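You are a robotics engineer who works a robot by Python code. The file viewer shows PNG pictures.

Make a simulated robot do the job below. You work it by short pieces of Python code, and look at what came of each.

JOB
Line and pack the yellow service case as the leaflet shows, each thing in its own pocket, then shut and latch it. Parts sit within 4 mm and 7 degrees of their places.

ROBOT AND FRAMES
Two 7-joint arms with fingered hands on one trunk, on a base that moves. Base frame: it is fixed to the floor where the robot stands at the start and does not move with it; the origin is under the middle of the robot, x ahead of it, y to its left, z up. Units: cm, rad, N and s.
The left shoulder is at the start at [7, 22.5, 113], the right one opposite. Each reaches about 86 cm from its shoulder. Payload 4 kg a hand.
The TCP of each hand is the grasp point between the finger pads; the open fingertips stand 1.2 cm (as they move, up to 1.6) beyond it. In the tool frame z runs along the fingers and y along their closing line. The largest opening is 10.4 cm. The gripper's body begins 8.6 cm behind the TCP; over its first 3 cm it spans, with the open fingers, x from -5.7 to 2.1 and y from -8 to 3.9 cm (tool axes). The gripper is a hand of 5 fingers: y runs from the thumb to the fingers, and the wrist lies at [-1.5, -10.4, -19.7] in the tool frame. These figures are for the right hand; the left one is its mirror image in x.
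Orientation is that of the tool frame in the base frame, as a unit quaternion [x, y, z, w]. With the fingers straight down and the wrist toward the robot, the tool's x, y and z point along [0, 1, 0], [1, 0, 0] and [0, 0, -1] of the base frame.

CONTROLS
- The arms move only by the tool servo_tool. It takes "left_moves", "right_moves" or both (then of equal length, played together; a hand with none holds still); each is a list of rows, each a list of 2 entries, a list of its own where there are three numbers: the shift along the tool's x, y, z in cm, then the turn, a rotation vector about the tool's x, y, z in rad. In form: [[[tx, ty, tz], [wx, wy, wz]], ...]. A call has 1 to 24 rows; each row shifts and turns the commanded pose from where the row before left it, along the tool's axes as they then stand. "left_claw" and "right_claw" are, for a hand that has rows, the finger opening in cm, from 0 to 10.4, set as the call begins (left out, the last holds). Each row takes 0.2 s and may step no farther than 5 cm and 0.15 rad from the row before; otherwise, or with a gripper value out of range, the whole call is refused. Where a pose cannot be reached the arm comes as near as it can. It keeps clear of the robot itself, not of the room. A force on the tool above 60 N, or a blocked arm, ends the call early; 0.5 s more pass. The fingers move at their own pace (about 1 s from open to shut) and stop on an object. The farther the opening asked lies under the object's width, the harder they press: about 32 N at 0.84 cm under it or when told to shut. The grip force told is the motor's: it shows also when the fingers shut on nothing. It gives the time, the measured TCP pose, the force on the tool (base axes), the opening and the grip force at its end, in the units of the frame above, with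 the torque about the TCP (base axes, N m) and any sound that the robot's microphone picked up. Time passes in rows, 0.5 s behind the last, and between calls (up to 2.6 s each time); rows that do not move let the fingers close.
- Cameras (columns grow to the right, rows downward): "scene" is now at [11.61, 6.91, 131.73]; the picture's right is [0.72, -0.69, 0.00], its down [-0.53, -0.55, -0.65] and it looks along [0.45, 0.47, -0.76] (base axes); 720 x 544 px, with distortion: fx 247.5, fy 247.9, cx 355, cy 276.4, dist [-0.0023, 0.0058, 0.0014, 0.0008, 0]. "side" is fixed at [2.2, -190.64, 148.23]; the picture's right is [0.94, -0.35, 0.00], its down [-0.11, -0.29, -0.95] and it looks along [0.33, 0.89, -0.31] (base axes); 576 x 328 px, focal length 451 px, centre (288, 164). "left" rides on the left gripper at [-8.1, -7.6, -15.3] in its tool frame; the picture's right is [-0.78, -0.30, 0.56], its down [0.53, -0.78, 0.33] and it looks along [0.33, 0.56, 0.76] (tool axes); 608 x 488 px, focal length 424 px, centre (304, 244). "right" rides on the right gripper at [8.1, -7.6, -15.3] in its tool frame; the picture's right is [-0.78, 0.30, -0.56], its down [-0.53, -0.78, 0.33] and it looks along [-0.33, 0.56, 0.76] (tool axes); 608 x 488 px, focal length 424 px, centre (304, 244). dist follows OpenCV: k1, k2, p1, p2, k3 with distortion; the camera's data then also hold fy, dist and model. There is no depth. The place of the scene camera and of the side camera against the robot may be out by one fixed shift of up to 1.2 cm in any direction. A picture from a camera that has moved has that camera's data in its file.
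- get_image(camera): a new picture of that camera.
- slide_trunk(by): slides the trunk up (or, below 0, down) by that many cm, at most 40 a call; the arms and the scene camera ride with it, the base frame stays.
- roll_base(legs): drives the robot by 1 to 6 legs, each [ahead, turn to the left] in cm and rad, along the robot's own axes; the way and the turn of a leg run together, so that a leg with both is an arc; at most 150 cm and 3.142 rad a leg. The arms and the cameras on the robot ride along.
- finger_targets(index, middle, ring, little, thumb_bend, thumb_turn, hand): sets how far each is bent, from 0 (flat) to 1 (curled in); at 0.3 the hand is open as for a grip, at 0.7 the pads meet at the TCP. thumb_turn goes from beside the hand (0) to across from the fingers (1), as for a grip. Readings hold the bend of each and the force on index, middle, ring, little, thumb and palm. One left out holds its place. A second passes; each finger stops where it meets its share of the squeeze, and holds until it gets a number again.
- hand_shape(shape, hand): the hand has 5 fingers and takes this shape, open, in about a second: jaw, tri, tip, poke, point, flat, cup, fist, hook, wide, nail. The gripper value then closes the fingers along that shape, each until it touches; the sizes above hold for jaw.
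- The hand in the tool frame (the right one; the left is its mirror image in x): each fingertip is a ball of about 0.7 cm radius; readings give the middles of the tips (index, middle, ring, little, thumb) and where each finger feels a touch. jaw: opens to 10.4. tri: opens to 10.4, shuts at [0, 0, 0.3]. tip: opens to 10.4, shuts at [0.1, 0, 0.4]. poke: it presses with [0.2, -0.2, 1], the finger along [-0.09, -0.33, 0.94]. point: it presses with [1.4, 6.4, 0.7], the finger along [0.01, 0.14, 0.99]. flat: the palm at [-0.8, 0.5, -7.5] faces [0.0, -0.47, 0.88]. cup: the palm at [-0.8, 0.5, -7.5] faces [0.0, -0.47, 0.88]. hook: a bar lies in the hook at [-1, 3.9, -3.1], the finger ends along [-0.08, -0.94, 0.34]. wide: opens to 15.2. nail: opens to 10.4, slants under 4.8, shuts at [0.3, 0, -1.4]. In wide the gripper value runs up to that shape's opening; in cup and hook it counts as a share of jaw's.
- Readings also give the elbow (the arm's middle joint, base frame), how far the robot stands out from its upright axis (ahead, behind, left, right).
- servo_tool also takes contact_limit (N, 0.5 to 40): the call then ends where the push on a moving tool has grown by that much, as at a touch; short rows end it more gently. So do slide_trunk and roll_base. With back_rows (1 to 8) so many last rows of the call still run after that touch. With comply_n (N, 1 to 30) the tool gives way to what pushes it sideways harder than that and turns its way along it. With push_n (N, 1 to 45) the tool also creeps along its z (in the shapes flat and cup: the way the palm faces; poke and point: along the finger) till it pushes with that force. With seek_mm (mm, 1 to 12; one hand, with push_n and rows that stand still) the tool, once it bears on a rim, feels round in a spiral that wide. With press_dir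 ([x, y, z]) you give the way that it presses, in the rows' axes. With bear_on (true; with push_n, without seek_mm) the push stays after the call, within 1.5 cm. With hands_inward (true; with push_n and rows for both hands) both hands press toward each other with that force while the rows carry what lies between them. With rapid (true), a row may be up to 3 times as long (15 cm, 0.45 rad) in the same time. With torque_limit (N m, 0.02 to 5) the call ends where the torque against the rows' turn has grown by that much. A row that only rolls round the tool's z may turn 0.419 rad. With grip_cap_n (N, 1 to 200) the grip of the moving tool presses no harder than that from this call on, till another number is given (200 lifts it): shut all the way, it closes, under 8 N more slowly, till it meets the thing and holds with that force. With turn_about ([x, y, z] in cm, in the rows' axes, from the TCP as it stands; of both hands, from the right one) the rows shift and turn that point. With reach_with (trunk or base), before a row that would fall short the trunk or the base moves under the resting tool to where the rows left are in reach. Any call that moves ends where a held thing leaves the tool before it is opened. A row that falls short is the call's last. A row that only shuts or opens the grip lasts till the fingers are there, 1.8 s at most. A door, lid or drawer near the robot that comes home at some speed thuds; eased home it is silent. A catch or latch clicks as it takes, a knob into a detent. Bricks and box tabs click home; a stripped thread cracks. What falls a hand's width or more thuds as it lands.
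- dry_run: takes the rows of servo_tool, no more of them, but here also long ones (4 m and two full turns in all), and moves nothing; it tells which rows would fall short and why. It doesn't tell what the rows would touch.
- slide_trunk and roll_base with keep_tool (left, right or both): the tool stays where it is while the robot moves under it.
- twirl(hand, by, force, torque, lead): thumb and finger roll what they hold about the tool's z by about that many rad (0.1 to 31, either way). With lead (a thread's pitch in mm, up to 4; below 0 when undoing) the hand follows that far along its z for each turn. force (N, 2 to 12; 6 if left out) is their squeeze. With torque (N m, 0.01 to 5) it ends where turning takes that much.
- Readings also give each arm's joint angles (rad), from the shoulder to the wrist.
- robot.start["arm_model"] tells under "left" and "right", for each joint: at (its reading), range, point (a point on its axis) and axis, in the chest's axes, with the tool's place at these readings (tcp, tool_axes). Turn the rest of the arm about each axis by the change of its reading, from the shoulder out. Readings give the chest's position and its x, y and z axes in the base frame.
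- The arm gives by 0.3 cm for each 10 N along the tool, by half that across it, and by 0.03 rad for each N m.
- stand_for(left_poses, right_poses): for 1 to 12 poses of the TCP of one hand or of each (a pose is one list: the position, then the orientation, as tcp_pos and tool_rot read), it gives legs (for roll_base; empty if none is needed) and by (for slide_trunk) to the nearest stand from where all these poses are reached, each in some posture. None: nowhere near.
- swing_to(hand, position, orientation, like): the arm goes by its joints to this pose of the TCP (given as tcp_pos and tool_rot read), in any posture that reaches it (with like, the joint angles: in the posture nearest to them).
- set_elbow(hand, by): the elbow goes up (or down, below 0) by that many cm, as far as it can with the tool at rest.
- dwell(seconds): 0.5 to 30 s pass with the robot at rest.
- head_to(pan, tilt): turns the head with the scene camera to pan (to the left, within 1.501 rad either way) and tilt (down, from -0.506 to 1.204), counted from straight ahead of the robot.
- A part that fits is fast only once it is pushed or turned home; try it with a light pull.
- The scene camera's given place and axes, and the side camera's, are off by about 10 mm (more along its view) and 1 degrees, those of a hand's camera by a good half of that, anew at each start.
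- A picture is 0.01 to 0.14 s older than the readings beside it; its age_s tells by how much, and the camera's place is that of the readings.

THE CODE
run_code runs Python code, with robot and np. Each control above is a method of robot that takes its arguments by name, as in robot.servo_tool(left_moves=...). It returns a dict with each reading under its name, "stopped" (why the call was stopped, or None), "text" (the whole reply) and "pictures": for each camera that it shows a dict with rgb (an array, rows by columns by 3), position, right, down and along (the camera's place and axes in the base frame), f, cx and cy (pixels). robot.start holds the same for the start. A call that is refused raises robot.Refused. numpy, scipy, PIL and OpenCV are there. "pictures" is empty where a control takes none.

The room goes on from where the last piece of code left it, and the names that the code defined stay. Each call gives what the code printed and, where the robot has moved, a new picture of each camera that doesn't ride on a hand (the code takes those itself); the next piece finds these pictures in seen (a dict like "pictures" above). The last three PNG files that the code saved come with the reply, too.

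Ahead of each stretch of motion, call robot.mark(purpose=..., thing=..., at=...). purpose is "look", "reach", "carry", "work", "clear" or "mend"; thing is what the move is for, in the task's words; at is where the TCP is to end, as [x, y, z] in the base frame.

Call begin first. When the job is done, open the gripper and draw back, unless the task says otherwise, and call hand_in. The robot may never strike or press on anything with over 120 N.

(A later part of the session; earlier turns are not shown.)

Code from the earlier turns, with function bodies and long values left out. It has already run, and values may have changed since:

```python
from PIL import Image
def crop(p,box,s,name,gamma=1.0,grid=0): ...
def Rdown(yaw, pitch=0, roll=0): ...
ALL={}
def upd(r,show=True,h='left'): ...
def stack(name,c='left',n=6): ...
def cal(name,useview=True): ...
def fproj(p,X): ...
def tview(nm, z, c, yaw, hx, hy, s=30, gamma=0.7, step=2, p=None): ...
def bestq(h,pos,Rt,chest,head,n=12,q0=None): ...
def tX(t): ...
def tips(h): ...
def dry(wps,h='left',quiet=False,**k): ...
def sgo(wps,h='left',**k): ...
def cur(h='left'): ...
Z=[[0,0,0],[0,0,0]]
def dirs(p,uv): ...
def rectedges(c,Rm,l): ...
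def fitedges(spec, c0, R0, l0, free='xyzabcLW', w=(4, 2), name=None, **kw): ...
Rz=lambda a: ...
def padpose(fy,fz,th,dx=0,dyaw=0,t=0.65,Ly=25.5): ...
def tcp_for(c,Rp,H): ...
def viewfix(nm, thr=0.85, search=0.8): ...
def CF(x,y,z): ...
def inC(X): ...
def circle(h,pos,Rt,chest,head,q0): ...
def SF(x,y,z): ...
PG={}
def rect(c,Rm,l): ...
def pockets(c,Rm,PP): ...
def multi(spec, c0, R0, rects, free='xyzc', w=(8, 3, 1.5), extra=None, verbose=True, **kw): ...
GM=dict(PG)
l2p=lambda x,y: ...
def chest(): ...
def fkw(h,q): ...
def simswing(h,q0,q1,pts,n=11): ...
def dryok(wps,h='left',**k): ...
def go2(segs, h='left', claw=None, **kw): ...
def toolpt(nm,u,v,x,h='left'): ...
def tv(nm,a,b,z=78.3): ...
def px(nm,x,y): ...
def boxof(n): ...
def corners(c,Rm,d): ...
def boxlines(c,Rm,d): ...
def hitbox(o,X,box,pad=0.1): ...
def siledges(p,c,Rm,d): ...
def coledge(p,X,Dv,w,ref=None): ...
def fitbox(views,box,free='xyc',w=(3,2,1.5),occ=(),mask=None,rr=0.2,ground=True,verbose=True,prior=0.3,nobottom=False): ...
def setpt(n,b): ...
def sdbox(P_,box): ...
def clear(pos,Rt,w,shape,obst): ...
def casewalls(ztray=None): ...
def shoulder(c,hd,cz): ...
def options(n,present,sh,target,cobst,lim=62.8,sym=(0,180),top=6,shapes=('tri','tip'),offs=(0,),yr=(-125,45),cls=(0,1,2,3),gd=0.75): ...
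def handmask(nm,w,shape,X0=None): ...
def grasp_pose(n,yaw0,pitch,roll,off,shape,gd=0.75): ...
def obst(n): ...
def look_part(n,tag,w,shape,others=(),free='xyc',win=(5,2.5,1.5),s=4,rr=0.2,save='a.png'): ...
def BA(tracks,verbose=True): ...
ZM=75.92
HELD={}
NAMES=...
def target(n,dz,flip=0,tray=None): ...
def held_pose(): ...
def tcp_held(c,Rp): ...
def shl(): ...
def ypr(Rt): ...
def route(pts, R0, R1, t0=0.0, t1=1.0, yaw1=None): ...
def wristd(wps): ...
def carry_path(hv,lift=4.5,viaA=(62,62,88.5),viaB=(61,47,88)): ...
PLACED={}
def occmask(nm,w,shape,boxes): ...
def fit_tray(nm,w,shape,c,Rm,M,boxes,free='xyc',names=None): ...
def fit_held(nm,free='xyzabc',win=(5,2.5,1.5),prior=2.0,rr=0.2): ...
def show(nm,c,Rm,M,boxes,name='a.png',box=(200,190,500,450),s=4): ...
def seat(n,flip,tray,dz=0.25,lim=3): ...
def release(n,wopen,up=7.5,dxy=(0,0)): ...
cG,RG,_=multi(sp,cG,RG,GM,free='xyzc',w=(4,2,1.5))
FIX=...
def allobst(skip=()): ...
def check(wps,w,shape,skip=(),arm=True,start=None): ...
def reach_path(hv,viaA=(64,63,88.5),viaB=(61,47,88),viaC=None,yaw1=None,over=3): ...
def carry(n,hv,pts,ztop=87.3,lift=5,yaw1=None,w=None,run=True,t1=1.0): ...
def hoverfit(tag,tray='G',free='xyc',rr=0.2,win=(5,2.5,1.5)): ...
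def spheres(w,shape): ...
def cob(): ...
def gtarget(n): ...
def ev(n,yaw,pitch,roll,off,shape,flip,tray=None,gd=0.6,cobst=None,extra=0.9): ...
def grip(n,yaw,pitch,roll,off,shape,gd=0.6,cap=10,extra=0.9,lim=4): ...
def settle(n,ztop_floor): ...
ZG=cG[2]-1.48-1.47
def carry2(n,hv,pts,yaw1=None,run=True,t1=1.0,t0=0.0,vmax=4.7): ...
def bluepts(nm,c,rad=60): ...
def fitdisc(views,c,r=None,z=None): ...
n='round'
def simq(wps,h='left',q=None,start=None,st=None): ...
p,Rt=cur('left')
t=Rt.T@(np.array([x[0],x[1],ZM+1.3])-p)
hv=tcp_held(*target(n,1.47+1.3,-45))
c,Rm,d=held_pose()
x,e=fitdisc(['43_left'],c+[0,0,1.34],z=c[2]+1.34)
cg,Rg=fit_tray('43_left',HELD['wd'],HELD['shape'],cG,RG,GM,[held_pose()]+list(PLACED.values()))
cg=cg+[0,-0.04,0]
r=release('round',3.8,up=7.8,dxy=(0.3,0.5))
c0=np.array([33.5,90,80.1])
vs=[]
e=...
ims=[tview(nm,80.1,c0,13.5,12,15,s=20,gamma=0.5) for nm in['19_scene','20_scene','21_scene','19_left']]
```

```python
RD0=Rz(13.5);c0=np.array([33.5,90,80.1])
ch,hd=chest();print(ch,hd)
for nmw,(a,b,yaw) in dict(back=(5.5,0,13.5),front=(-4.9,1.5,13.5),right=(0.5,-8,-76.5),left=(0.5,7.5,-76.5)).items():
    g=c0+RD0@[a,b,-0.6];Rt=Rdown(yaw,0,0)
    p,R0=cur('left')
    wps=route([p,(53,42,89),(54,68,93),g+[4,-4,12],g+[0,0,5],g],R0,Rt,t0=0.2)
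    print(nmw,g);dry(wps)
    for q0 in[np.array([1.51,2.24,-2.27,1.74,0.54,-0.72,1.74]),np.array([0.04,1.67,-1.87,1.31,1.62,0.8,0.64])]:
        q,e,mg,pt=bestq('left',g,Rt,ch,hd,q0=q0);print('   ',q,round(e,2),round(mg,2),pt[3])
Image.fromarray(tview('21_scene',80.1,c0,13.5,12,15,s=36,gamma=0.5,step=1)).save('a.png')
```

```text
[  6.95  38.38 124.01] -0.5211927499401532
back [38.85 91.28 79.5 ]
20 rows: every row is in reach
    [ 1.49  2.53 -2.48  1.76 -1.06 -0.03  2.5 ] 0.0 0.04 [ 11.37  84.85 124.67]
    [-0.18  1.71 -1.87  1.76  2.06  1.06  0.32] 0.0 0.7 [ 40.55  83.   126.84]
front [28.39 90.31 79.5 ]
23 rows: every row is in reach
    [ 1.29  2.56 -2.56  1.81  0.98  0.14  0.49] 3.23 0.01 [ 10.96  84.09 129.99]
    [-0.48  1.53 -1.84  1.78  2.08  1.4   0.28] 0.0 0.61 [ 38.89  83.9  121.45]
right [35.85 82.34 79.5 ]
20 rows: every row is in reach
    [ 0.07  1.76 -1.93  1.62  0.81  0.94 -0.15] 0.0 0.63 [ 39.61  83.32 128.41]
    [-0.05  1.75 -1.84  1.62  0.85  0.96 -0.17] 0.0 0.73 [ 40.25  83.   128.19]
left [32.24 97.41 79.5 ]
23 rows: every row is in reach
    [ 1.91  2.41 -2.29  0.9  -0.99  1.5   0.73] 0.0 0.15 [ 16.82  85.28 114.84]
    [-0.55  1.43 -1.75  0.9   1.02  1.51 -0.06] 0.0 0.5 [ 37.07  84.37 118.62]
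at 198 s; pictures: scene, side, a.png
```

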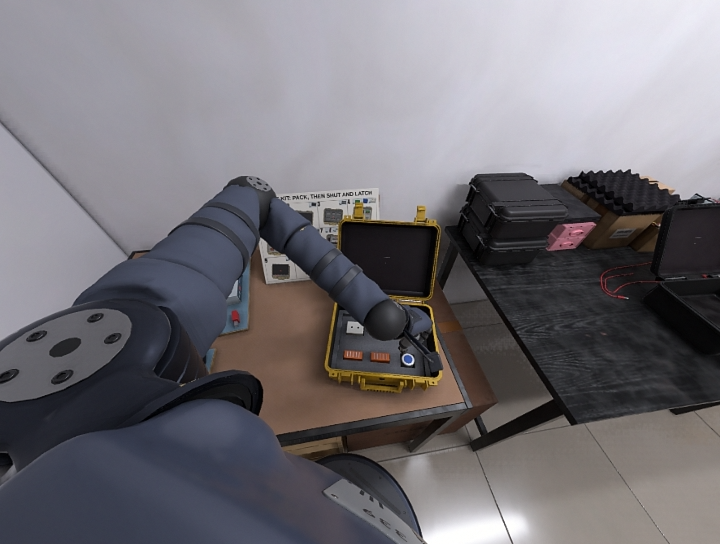

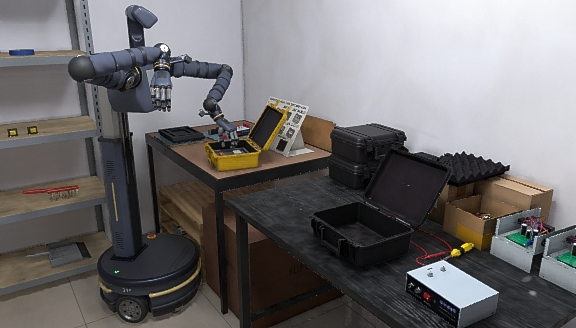

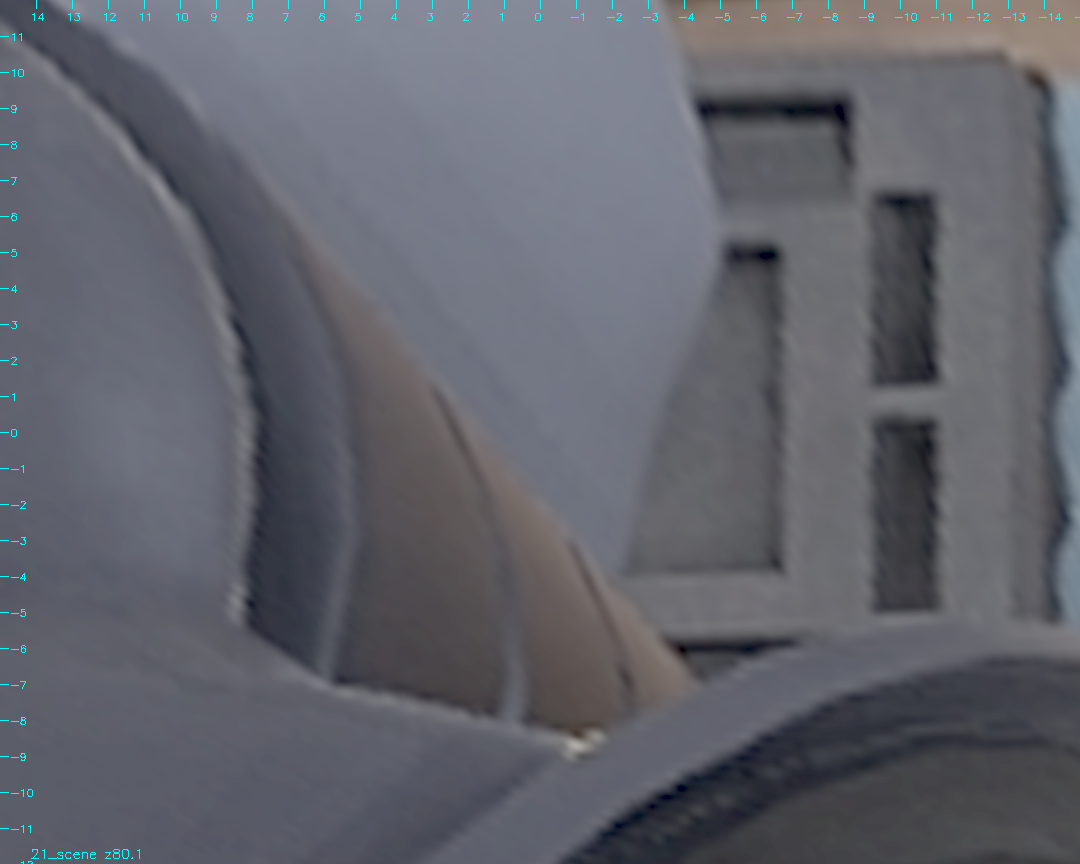

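```python
g=c0+RD0@[5.75,0,-0.6];Rt=Rdown(13.5,0,0);p,R0=cur('left')
for vias,t0 in [([(53,42,89),(53,68,91),(45,86,90)],0.2),([(53,42,89),(53,68,91),(45,86,90)],2.5)]:
    wps=route([p]+vias+[g+[0,0,7.5]],R0,Rt,t0=t0)
    check(wps,3,'tri');print(dry(wps+[(g,Rt)]));q=simq(wps+[(g,Rt)])
print(GM)
```

```text
wrist (np.float64(24.5), np.float64(40.2), 18) | nearest [(4.34, 'wL', '27%'), (4.52, 'wR', '0%'), (5.01, 'wF', '0%'), (5.57, 'stack', '100%'), (6.79, 'p_round', '0%')]
21 rows: every row is in reach
True
[50. 24. 87.] [-45.   0.  -0.] [ 1.42  0.67 -2.05  2.16  0.42 -1.12  1.64] 0.0
[52. 34. 88.] [-37.   0.  -0.] [ 1.46  1.02 -2.12  2.33  0.34 -1.1   1.63] 0.0
[53. 46. 89.] [-27.   0.  -0.] [ 1.49  1.48 -2.19  2.46  0.27 -1.    1.51] 0.0
[53. 59. 91.] [-15.   0.  -0.] [ 1.41  1.97 -2.1   2.47  0.35 -0.8   1.29] 0.0
[53. 71. 91.] [-3.  0. -0.] [ 1.28  2.24 -2.    2.33  0.47 -0.55  1.19] 0.0
[48. 82. 90.] [ 9.  0. -0.] [ 1.2   2.45 -2.07  2.17  0.51 -0.3   1.17] 0.0
[39. 91. 88.] [14.  0.  0.] [ 1.17  2.55 -2.28  1.93  1.49  0.05  0.12] 0.01
[39. 91. 80.] [14.  0.  0.] [ 1.36  2.39 -2.55  1.76  1.74  0.2  -0.15] 0.0
wrist (np.float64(27.0), np.float64(40.2), 21) | nearest [(4.29, 'wL', '23%'), (4.52, 'wR', '0%'), (5.01, 'wF', '0%'), (5.57, 'stack', '100%'), (6.79, 'p_round', '0%')]
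24 rows: every row is in reach
True
[50. 24. 87.] [-45.   0.  -0.] [ 1.42  0.67 -2.05  2.16  0.42 -1.12  1.64] 0.0
[52. 35. 88.] [-45.   0.  -0.] [ 1.5   1.06 -2.16  2.32  0.35 -0.95  1.49] 0.0
[53. 47. 90.] [-45.   0.  -0.] [ 1.56  1.62 -2.21  2.4   0.47 -0.69  1.01] 0.0
[53. 61. 91.] [-45.   0.  -0.] [ 1.15  2.03 -1.85  2.29  1.1  -0.31  0.19] 0.0
[53. 70. 91.] [-39.   0.  -0.] [ 1.32  2.24 -1.96  2.12  1.79 -0.39 -0.58] 0.0
[51. 77. 91.] [-17.   0.  -0.] [ 1.25  2.36 -2.    2.12  1.5  -0.24 -0.1 ] 0.0
[47. 83. 90.] [ 4.  0. -0.] [ 1.36  2.55 -2.09  2.12  1.02 -0.32  0.48] 0.0
[40. 91. 88.] [14.  0.  0.] [ 1.17  2.55 -2.27  1.94  1.57  0.05  0.05] 0.01
[39. 91. 80.] [14.  0.  0.] [ 1.37  2.4  -2.54  1.76  1.74  0.19 -0.16] 0.0
{'white': (array([ 4.5 ,  7.47, -1.48]), array([4.22, 5.2 ])), 'blue': (array([ 4.49,  0.04, -1.48]), array([3.42, 4.22])), 'green': (array([ 4.49, -7.45, -1.48]), array([3.22, 6.26])), 'or1': (array([-3.96,  7.46, -1.48]), array([2.44, 5.19])), 'or2': (array([-3.96,  0.01, -1.48]), array([2.43, 5.18])), 'round': (array([-3.97, -7.45, -1.48]), array([3.84, 3.84])), 'rim': (array([0., 0., 0.]), array([17.27, 23.24])), 'out': (array([0., 0., 0.]), array([19.7, 25.6]))}
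at 198 s; pictures: scene, side
```

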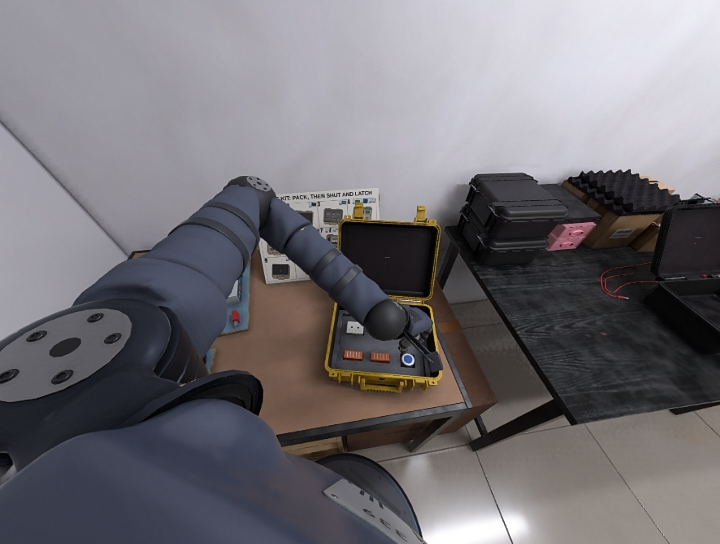

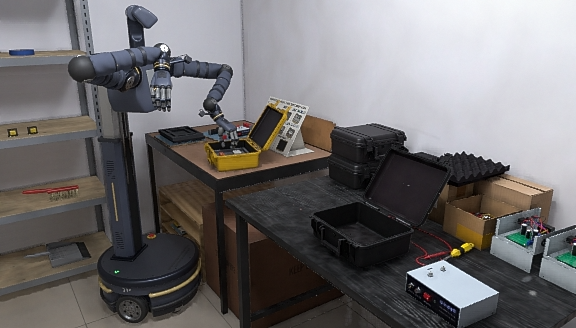

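```python
for pitch in(-8,-15):
    Rt=Rdown(13.5,pitch,0)
    wps=route([p,(53,42,89),(53,68,91),(45,86,90),g+[0,0,7.5]],R0,Rt,t0=0.2)
    print(pitch,dry(wps+[(g,Rt)]));q=simq(wps+[(g,Rt)])
    pc=cG+RG@[5.1,0,1.3];Rc=Rdown(0.3,pitch,0)
    o=casewalls();o['lid']=FIX['lid'];print(clear(pc,Rc,1.8,'tri',o),clear(pc+[0,0,6],Rc,1.8,'tri',o))
print(FIX)
```

```text
21 rows: every row is in reach
-8 True
[50. 24. 87.] [-45.   0.  -0.] [ 1.42  0.67 -2.05  2.16  0.42 -1.12  1.64] 0.0
[52. 34. 88.] [-37.  -1.  -0.] [ 1.47  1.01 -2.12  2.32  0.38 -1.09  1.62] 0.0
[53. 46. 89.] [-27.  -2.  -0.] [ 1.52  1.47 -2.18  2.45  0.37 -1.    1.46] 0.0
[53. 59. 91.] [-15.  -4.  -0.] [ 1.45  1.95 -2.07  2.45  0.52 -0.84  1.18] 0.0
[53. 71. 91.] [-3. -6. -0.] [ 1.31  2.21 -1.95  2.3   0.75 -0.63  0.97] 0.0
[48. 82. 90.] [ 9. -7. -0.] [ 1.14  2.39 -1.98  2.13  0.93 -0.37  0.84] 0.0
[39. 91. 88.] [14. -8. -0.] [ 0.99  2.41 -2.22  1.91  0.99  0.04  0.79] 0.0
[39. 91. 80.] [14. -8.  0.] [ 1.37  2.39 -2.46  1.75  0.9  -0.05  0.71] 0.0
(np.float64(0.5969450385843624), 'wB') (np.float64(3.503701504908693), 'wB')
21 rows: every row is in reach
-15 True
[50. 24. 87.] [-45.   0.  -0.] [ 1.42  0.67 -2.05  2.16  0.42 -1.12  1.64] 0.0
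[52. 34. 88.] [-37.  -2.  -0.] [ 1.48  1.01 -2.12  2.32  0.41 -1.09  1.6 ] 0.0
[53. 46. 89.] [-27.  -5.  -0.] [ 1.54  1.46 -2.18  2.44  0.45 -1.    1.42] 0.0
[53. 59. 91.] [-15.  -8.  -0.] [ 1.49  1.93 -2.06  2.42  0.66 -0.88  1.09] 0.0
[53. 71. 91.] [ -3. -11.  -0.] [ 1.38  2.19 -1.93  2.27  0.94 -0.75  0.81] 0.0
[48. 82. 90.] [  9. -14.  -0.] [ 1.27  2.39 -1.95  2.09  1.22 -0.59  0.55] 0.0
[39. 91. 88.] [ 13. -15.   0.] [ 1.31  2.55 -2.11  1.88  1.57 -0.47  0.04] 0.0
[39. 91. 80.] [ 13. -15.  -0.] [ 1.5   2.45 -2.36  1.72  1.43 -0.36  0.09] 0.0
(np.float64(0.10069527829407443), 'wB') (np.float64(3.3392797655659185), 'wB')
{'leaflet': (array([90.44, 54.24, 86.12]), array([[-0.48,  0.24, -0.84],
       [-0.12, -0.97, -0.21],
       [-0.87,  0.  ,  0.49]]), array([30.06, 42.4 ,  8.  ])), 'table': (array([70. , 60. , 74.4]), array([[1., 0., 0.],
       [0., 1., 0.],
       [0., 0., 1.]]), array([140., 140.,   2.])), 'lid': (array([72.31, 31.3 , 94.42]), array([[ 0.88, -0.01,  0.48],
       [ 0.01,  1.  ,  0.01],
       [-0.48,  0.  ,  0.88]]), array([ 3.6, 29. , 27. ])), 'stack': (array([33.5, 90. , 78. ]), array([[ 0.97, -0.24,  0.  ],
       [ 0.24,  0.97,  0.  ],
       [ 0.  ,  0.  ,  1.  ]]), array([20.5, 26. ,  4.6]))}
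at 198 s; pictures: scene, side
```

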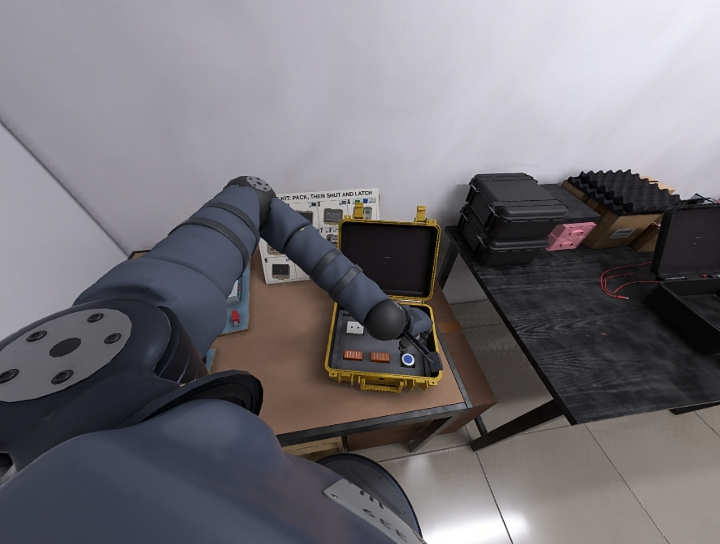

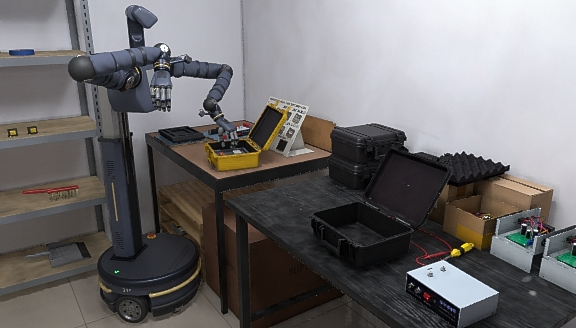

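```python
Rt=Rdown(13.5,-4,0)
wps=route([p,(53,42,89),(53,68,91),(45,86,90),g+[0,0,8.5]],R0,Rt,t0=0.2)
robot.mark(purpose="reach",thing="dark tray",at=g.tolist())
r=sgo(wps,claw=2.4)
stack('46','left');stack('46','scene')
crop(ALL['46_left'],(0,0,608,488),2,'a.png',gamma=0.6)
Image.fromarray(tview('46_left',80.1,c0,13.5,12,15,s=36,gamma=0.5,step=1)).save('b.png')
```

```text
t 201.8 stop None | pos [38.69, 91.43, 88.27] F [-0.4, 0.4, 0.5] w 2.36 g 0.2
   err [-0.34 -0.03  0.19] [-0.01 -0.    0.2 ] q [ 1.09  2.52 -2.24  1.93  0.69  0.03  0.99] elb [14.2, 84.0, 134.92] chest z 124.01
at 202 s; pictures: scene, side, a.png, b.png
```

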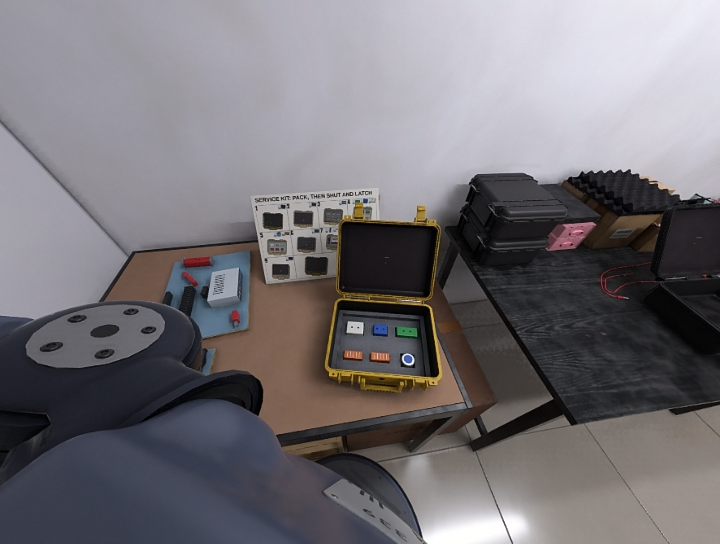

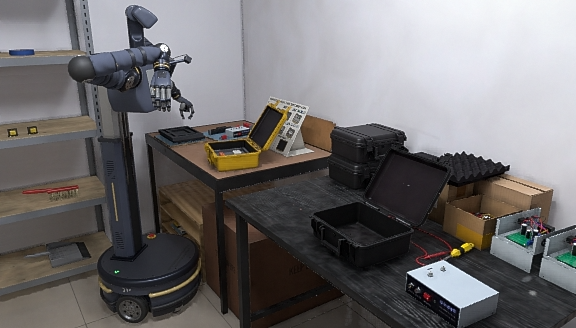

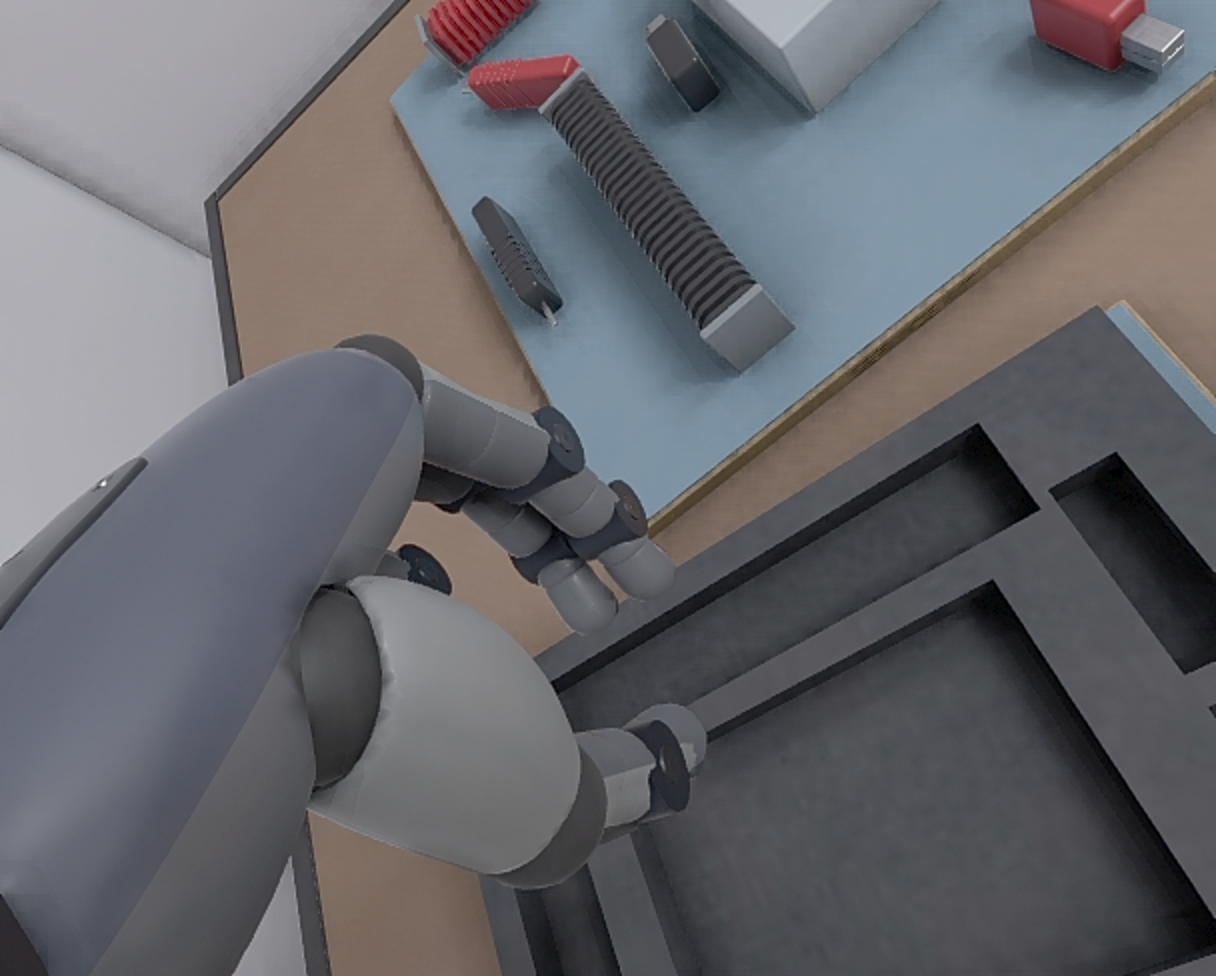

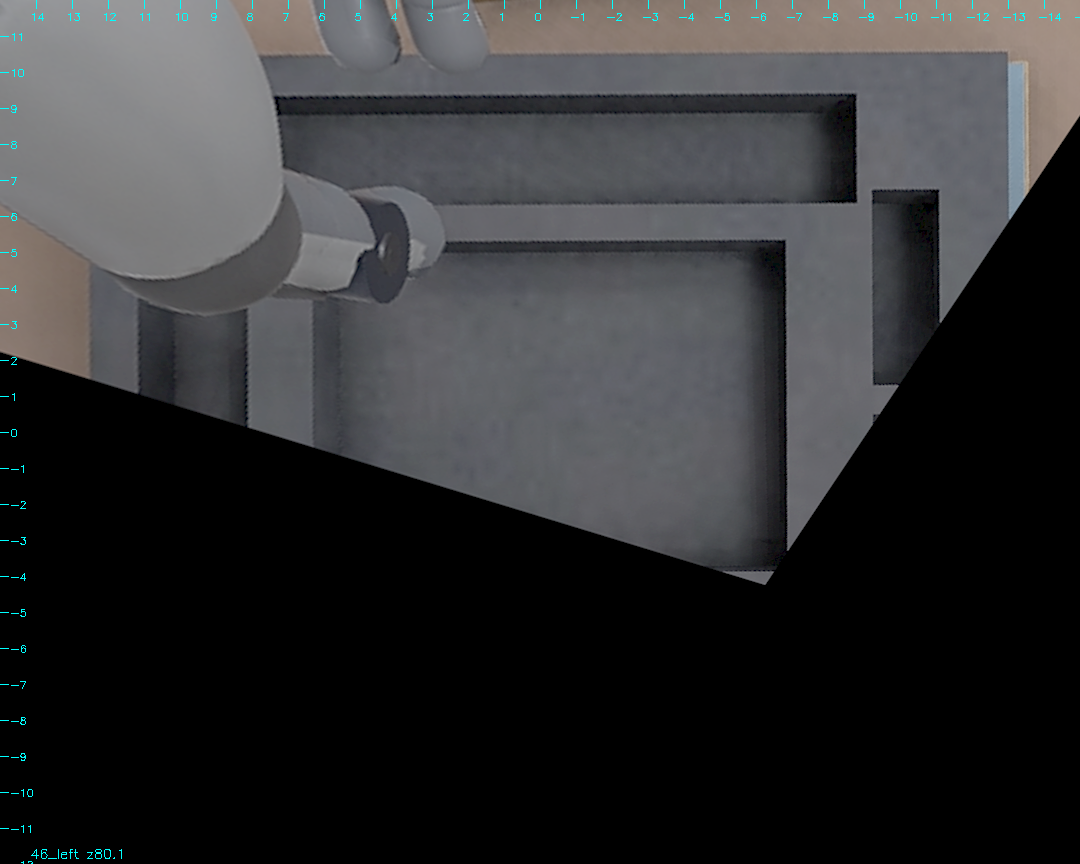

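```python
def RR_(x0,x1,y0,y1): return (np.array([(x0+x1)/2-0.65,(y0+y1)/2+0.25,0.]),np.array([x1-x0,y1-y0]))
DM=dict(out=(np.zeros(3),np.array([19.7,25.6])),inst=RR_(-3.87,5.33,-6.8,6.3),bcoil=RR_(6.37,9.37,-8.78,8.28),rcoil=RR_(-4.5,5.8,8.1,11.15),rclip=RR_(1.33,6.73,-11.07,-9.25),bclip=RR_(-4.95,0.45,-11.07,-9.25))
cD0=c0+RD0@[0.65,-0.25,-0.1]
m=occmask('46_left',2.4,'tri',[]);f=lambda e: not m[int(e[1]),int(e[0])]
cD,RD,rs=multi({'46_left':{k:[0,1,2,3] for k in['out','inst','bcoil','rclip']}},cD0,RD0,DM,free='xyzc',w=(3,2,1.5),f=f,n=10,minstr=2.0,extra=[(['bcoil'],0),(['bcoil'],'L'),(['bcoil'],'W'),(['inst'],'L'),(['inst'],'W'),(['inst'],0),(['rclip'],0),(['rclip'],1),(['rclip'],'L'),(['rclip'],'W')])
print(rs)
show('46_left',cD,RD,rs,[],box=(208,130,608,488),s=3)
```

```text
centre [34.19 89.91 80.  ] ypr [13.5  0.   0. ] extra [0. 0. 0. 0. 0. 0. 0. 0. 0. 0.]
    
{'out': [array([0., 0., 0.]), array([19.7, 25.6])], 'inst': [array([0.08, 0.  , 0.  ]), array([ 9.2, 13.1])], 'bcoil': [array([7.22, 0.  , 0.  ]), array([ 3.  , 17.06])], 'rcoil': [array([-0.  ,  9.88,  0.  ]), array([10.3 ,  3.05])], 'rclip': [array([ 3.38, -9.91,  0.  ]), array([5.4 , 1.82])], 'bclip': [array([-2.9 , -9.91,  0.  ]), array([5.4 , 1.82])]}
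at 202 s; pictures: a.png
```

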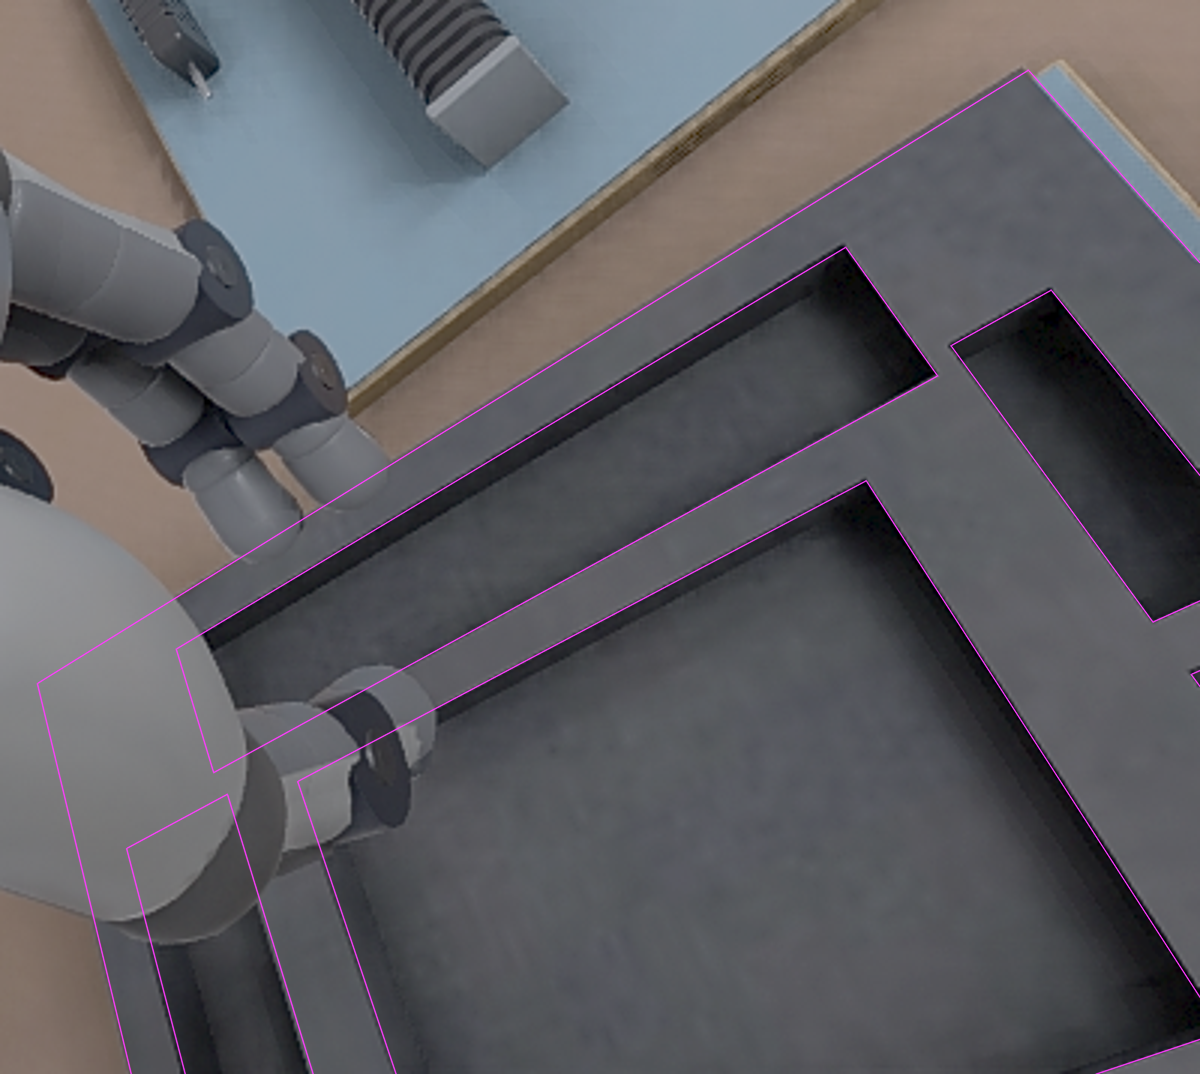

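```python
f=handmask('46_left',2.4,'tri')
cD,RD,rs=multi({'46_left':{k:[0,1,2,3] for k in['out','inst','bcoil','rclip']}},cD0,RD0,DM,free='xyzc',w=(3,2,1.5),f=f,n=10,minstr=2.0,extra=[(['bcoil'],0),(['bcoil'],'L'),(['bcoil'],'W'),(['inst'],'L'),(['inst'],'W'),(['inst'],0),(['rclip'],0),(['rclip'],1),(['rclip'],'L'),(['rclip'],'W')])
print(rs)
show('46_left',cD,RD,rs,[],box=(208,130,608,488),s=3)
```

```text
centre [34.23 89.93 80.05] ypr [13.76  0.    0.  ] extra [-0.05  0.06  0.09 -0.02  0.09 -0.03 -0.08 -0.02  0.05  0.05]
    46_l/out0:0.0 46_l/out1:-0.0 46_l/out3:0.0 46_l/ins0:-0.0 46_l/ins1:-0.0 46_l/ins3:-0.0 46_l/bco0:0.0 46_l/bco1:-0.0 46_l/bco2:0.0 46_l/rcl0:0.0 46_l/rcl1:-0.0 46_l/rcl2:-0.0 46_l/rcl3:-0.0
{'out': [array([0., 0., 0.]), array([19.7, 25.6])], 'inst': [array([0.05, 0.  , 0.  ]), array([ 9.18, 13.19])], 'bcoil': [array([7.17, 0.  , 0.  ]), array([ 3.06, 17.15])], 'rcoil': [array([-0.  ,  9.88,  0.  ]), array([10.3 ,  3.05])], 'rclip': [array([ 3.3 , -9.93,  0.  ]), array([5.45, 1.87])], 'bclip': [array([-2.9 , -9.91,  0.  ]), array([5.4 , 1.82])]}
at 202 s; pictures: a.png
```

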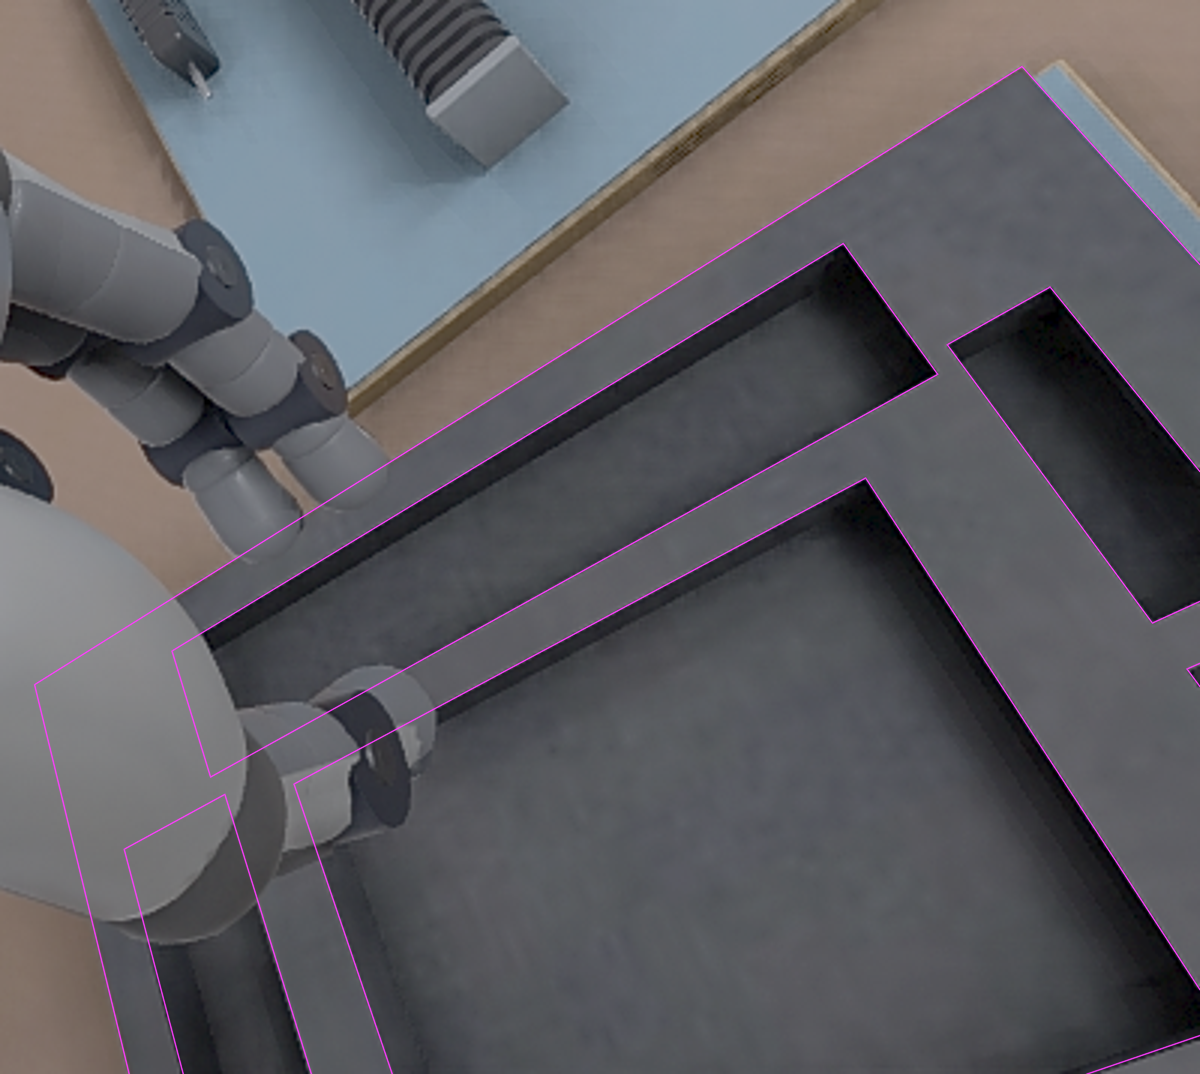

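```python
DM={k:(np.array(a),np.array(l)) for k,(a,l) in rs.items()}
DM['bclip']=(np.array([-2.98,-9.93,0]),np.array([5.45,1.87]))
NAMES['tray']='dark tray'
Rt=Rdown(13.76,0,0);g=cD+RD@[5.14,0,-0.55+0.36]+0.05*Rt[:,1]
robot.mark(purpose="reach",thing="dark tray",at=g.tolist())
r=go2([([(g+[0,0,2.3],Rt)],2.2,0.1)],claw=2.1)
stack('47','left');f=handmask('47_left',2.1,'tri')
cD,RD,_=multi({'47_left':{k:[0,1,2,3] for k in['out','inst','bcoil','rclip']}},cD,RD,DM,free='xyzc',w=(5,2,1.5),f=f,n=10,minstr=2.0)
print(RD.T@(tips('left')[[0,1,4]]-cD).T)
show('47_left',cD,RD,DM,[],box=(208,130,608,488),s=3)
```

```text
t 203.0 stop None | pos [39.16, 91.05, 82.32] F [0.6, 0.6, -0.5] w 2.06 g 0.1
   err [-0.12 -0.15  0.1 ] [0.04 0.29 0.02] ff [0.0, 0.0, 0.1, 0.1, 0.1, 0.1] T [-0.02, 0.0, -0.01]
centre [34.14 89.81 80.18] ypr [13.86  0.    0.  ] extra []
    47_l/out0:0.0 47_l/out1:0.1 47_l/out3:-0.2 47_l/ins0:-0.1 47_l/ins1:-0.1 47_l/ins3:-0.1 47_l/bco0:0.0 47_l/bco1:-0.0 47_l/bco2:-0.0 47_l/rcl0:0.0 47_l/rcl1:0.0 47_l/rcl2:0.1 47_l/rcl3:-0.1
[[ 6.94  6.81  3.38]
 [-0.91  0.87 -0.03]
 [ 1.68  1.63  1.83]]
at 203 s; pictures: scene, side, a.png
```

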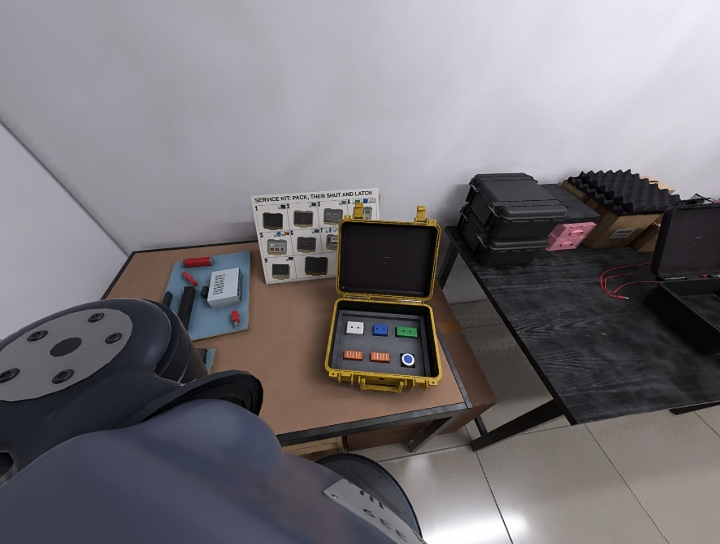

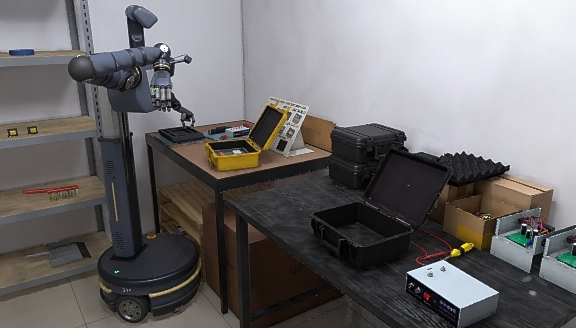

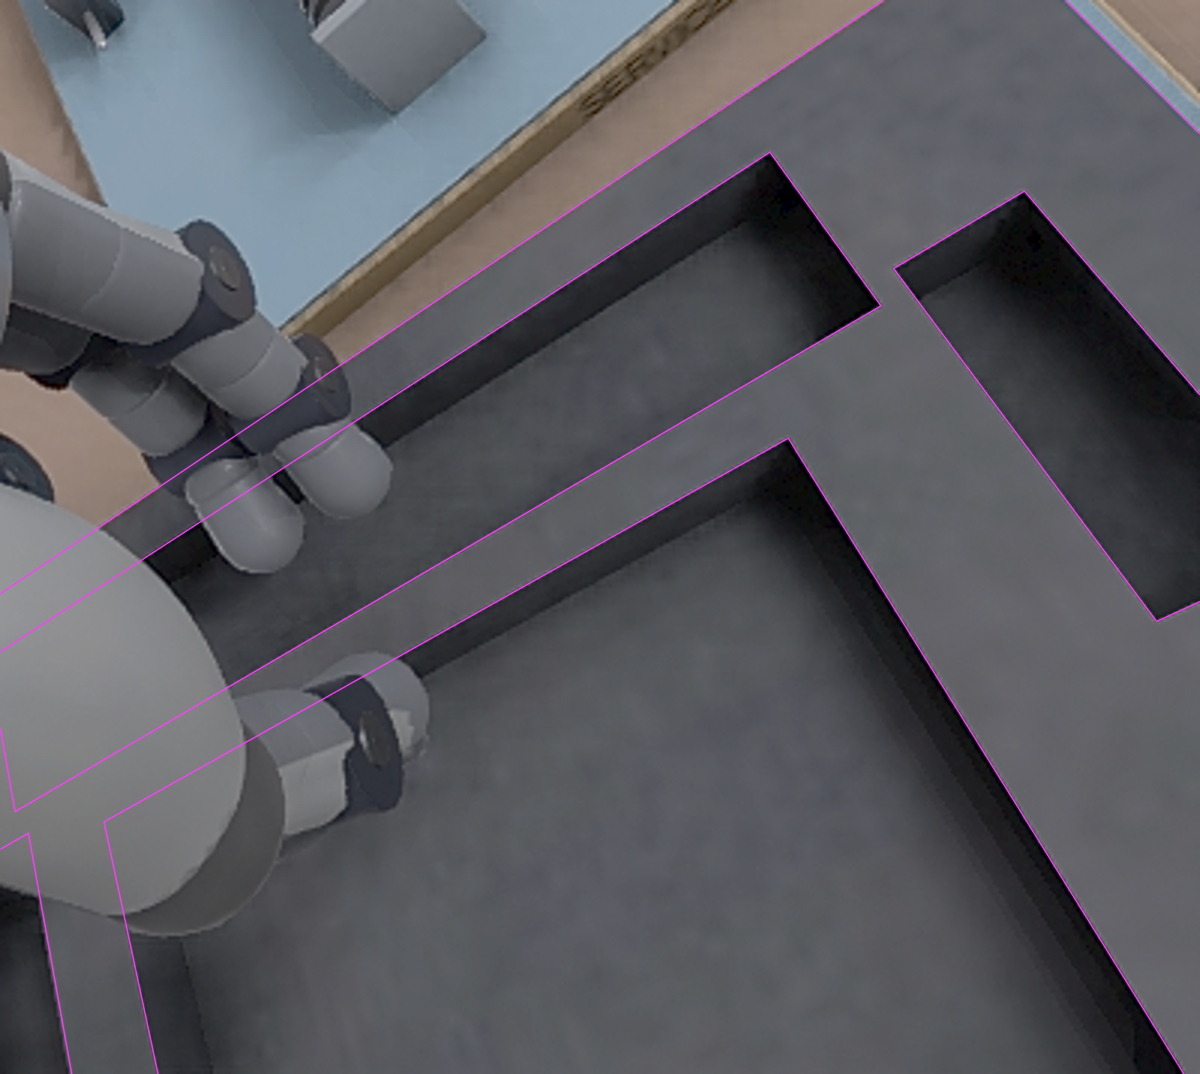

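```python
Rt=Rdown(13.86,0,0);g=cD+RD@[5.14,0,-0.62+0.36]+0.05*Rt[:,1]
robot.mark(purpose="reach",thing="dark tray",at=g.tolist())
r=go2([([(g+[0,0,0.6],Rt)],0.8,0.1),([(g,Rt)],0.2,0.1)],contact_limit=2)
print(RD.T@(tips('left')[[0,1,4]]-cD).T,r['left_touch'])
dep=-(RD.T@(tips('left')[[0,1,4]]-cD).T)[2]
if dep.min()>0.25:
    r=upd(robot.servo_tool(left_moves=[Z],left_claw=0,grip_cap_n=22))
    print(r['left_finger forces'],RD.T@(tips('left')[[0,1,4]]-cD).T,r['left_touch'],r['left_ft_torque'])
    stack('48','left');f=handmask('48_left',1,'tri')
    cD,RD,_=multi({'48_left':{k:[0,1,2,3] for k in['out','inst','bcoil','rclip']}},cD,RD,DM,free='xyzabc',w=(5,2,1.5),f=f,n=10,minstr=2.0)
    show('48_left',cD,RD,DM,[],box=(208,130,608,488),s=3)
```

```text
t 204.9 stop stopped in row 6 (left hand): the force on the tool changed by as much as was asked; the commanded pose now lies on the row's line, as far along as the tool got | pos [39.34, 91.24, 80.25] F [0.6, 0.0, 0.0] w 2.12 g 0.1
   err [0.02 0.02 0.26] [ 0.08 -0.35 -0.08] ff [0.0, 0.5, 0.0, 0.0, 0.1, 0.0] T [0.0, -0.01, -0.01]
[[ 7.01  6.88  3.45]
 [-0.87  0.91  0.01]
 [-0.38 -0.43 -0.27]] [None, [0.86, 3.5, 0.21], None, None, None]
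t 206.0 stop None | pos [39.38, 91.25, 80.26] F [-0.1, 0.1, 1.0] w 0.48 g 22.0
[1.7, 2.6, 0.0, 0.0, 4.2, 0.0] [[ 6.12  6.1   4.  ]
 [-0.92  0.93  0.09]
 [-0.37 -0.29 -0.3 ]] [[-0.89, 0.33, 0.36], [0.81, 0.28, 0.47], None, None, [-0.02, -0.72, 0.27]] [0.03, 0.0, -0.01]
centre [34.12 89.81 80.08] ypr [13.82  0.04 -0.13] extra []
    48_l/out0:0.0 48_l/out1:0.0 48_l/ins0:-0.0 48_l/ins1:-0.0 48_l/ins3:-0.0 48_l/bco0:-0.0 48_l/bco1:-0.1 48_l/bco2:-0.1 48_l/rcl0:-0.0 48_l/rcl1:-0.0 48_l/rcl3:-0.1
at 206 s; pictures: scene, side, a.png
```

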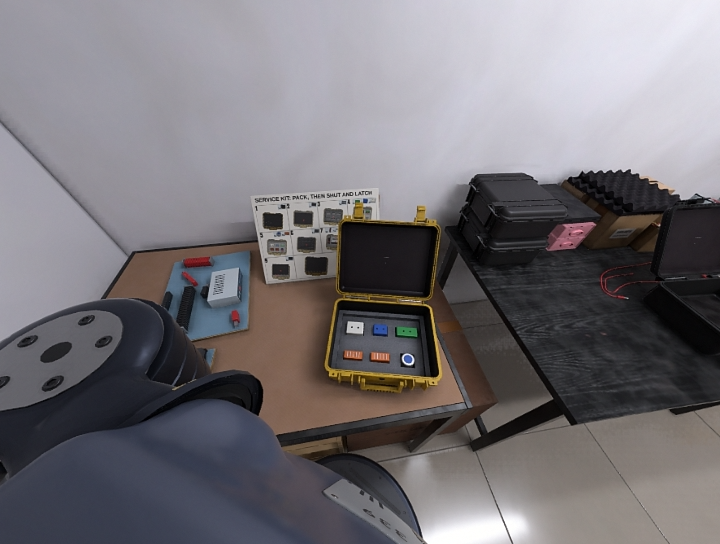

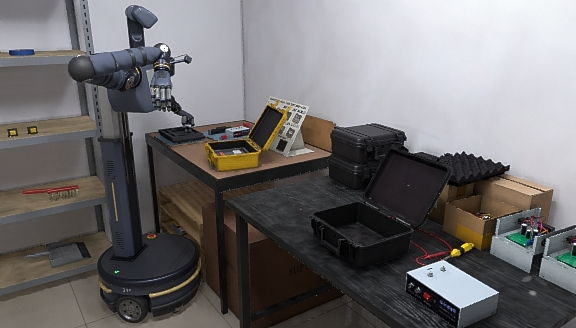

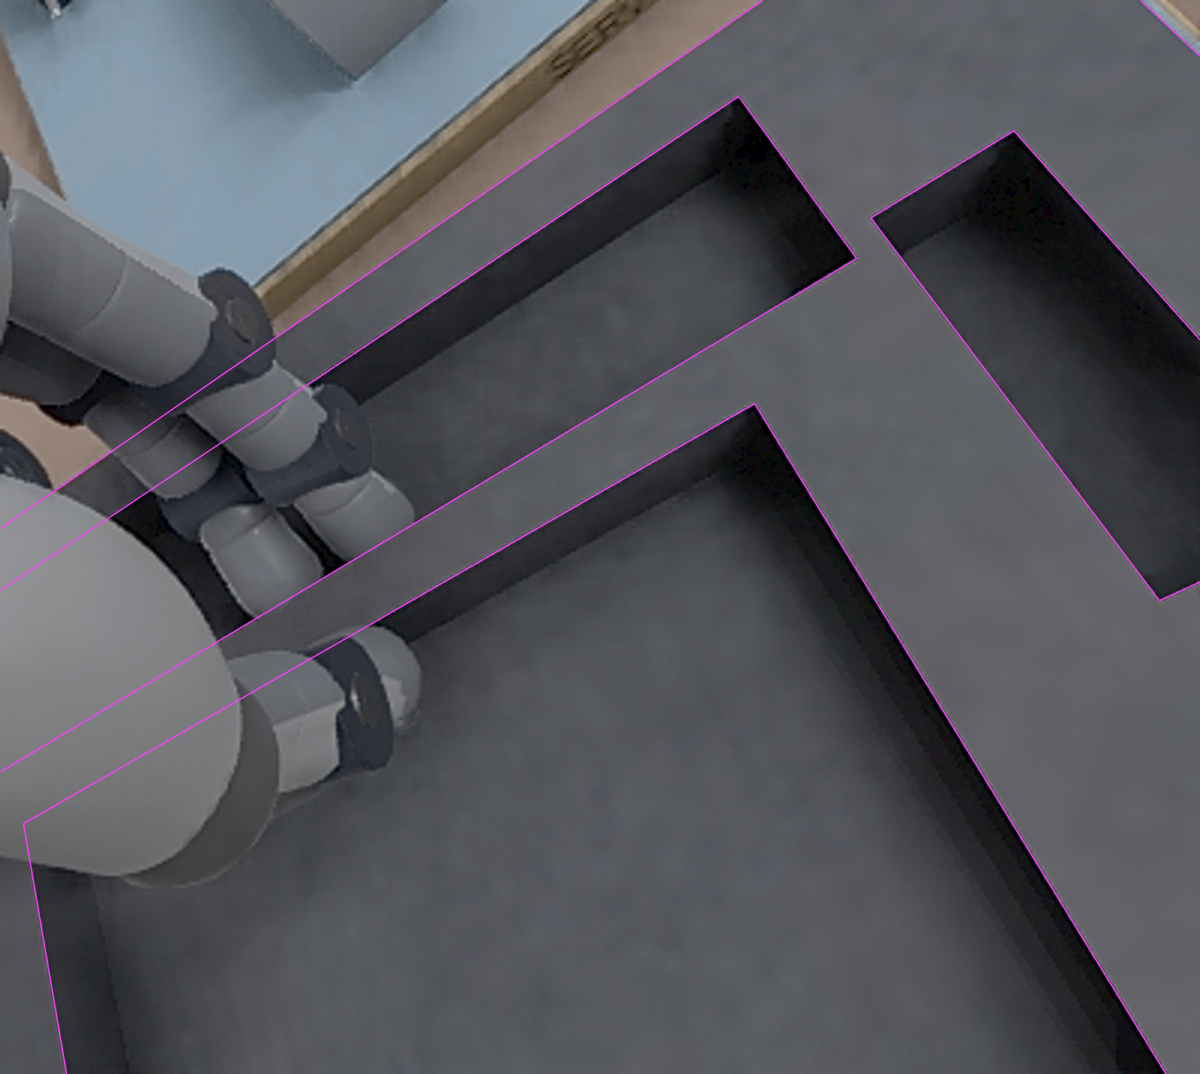

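```python
r=robot.get_image(camera='left');print(r['text'][:1500])
```

```text
taken
at 206 s; pictures: none, as the robot has not moved
```

```python
r=upd(robot.dwell(seconds=0.5));print(r['text'][:900]);print(RD.T@(tips('left')[[0,1,4]]-cD).T)
```

```text
t 206.5 stop None | pos [39.35, 91.26, 80.21] F [0.2, 0.0, 0.5] w 0.3 g 22.2
time_s: 206.5
left_tcp_pos: [39.35, 91.26, 80.21]
left_tool_rot: [0.617, 0.787, 0.002, 0.001]
left_contact_force: [0.2, 0.0, 0.5]
left_mean force: [-0.26, -0.2, 0.16]
left_ft_torque: [0.02, 0.01, -0.03]
left_gripper_width: 0.3
left_finger_force: 22.2
left_shape: tri
left_bend: [0.69, 0.69, 0.99, 1.0, 0.67, 1.0]
left_finger forces: [8.6, 12.7, 0.0, 0.1, 21.2, 0.1]
left_fingertips: [[-0.86, 0.92, 0.4], [0.51, 0.8, 0.42], [2.53, -0.77, -6.12], [3.61, -0.7, -6.69], [-0.11, -1.13, 0.36]]
left_touch: [[-0.9, 0.38, 0.36], [0.52, 0.44, 0.45], -, -, [-0.06, -0.58, 0.36]]
left_joint angles: [1.497, 2.559, -2.44, 1.782, 0.567, -0.031, 0.862]
left_elbow: [10.2, 84.2, 124.63]
right_tcp_pos: [18.24, -13.58, 115.17]
right_tool_rot: [0.997, -0.077, -0.003, -0.003]
right_contact_force: [-0.6, 0.7, 0.0]
right_mean force: [0.15, 0.04, -0.08]
right_ft_torque: [0.01, 0.02, 0.0]
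right_gripper_width: 4.39
righ
[[ 6.18  6.06  4.13]
 [-0.85  0.52 -0.1 ]
 [-0.35 -0.37 -0.31]]
at 206 s; pictures: scene, side
```

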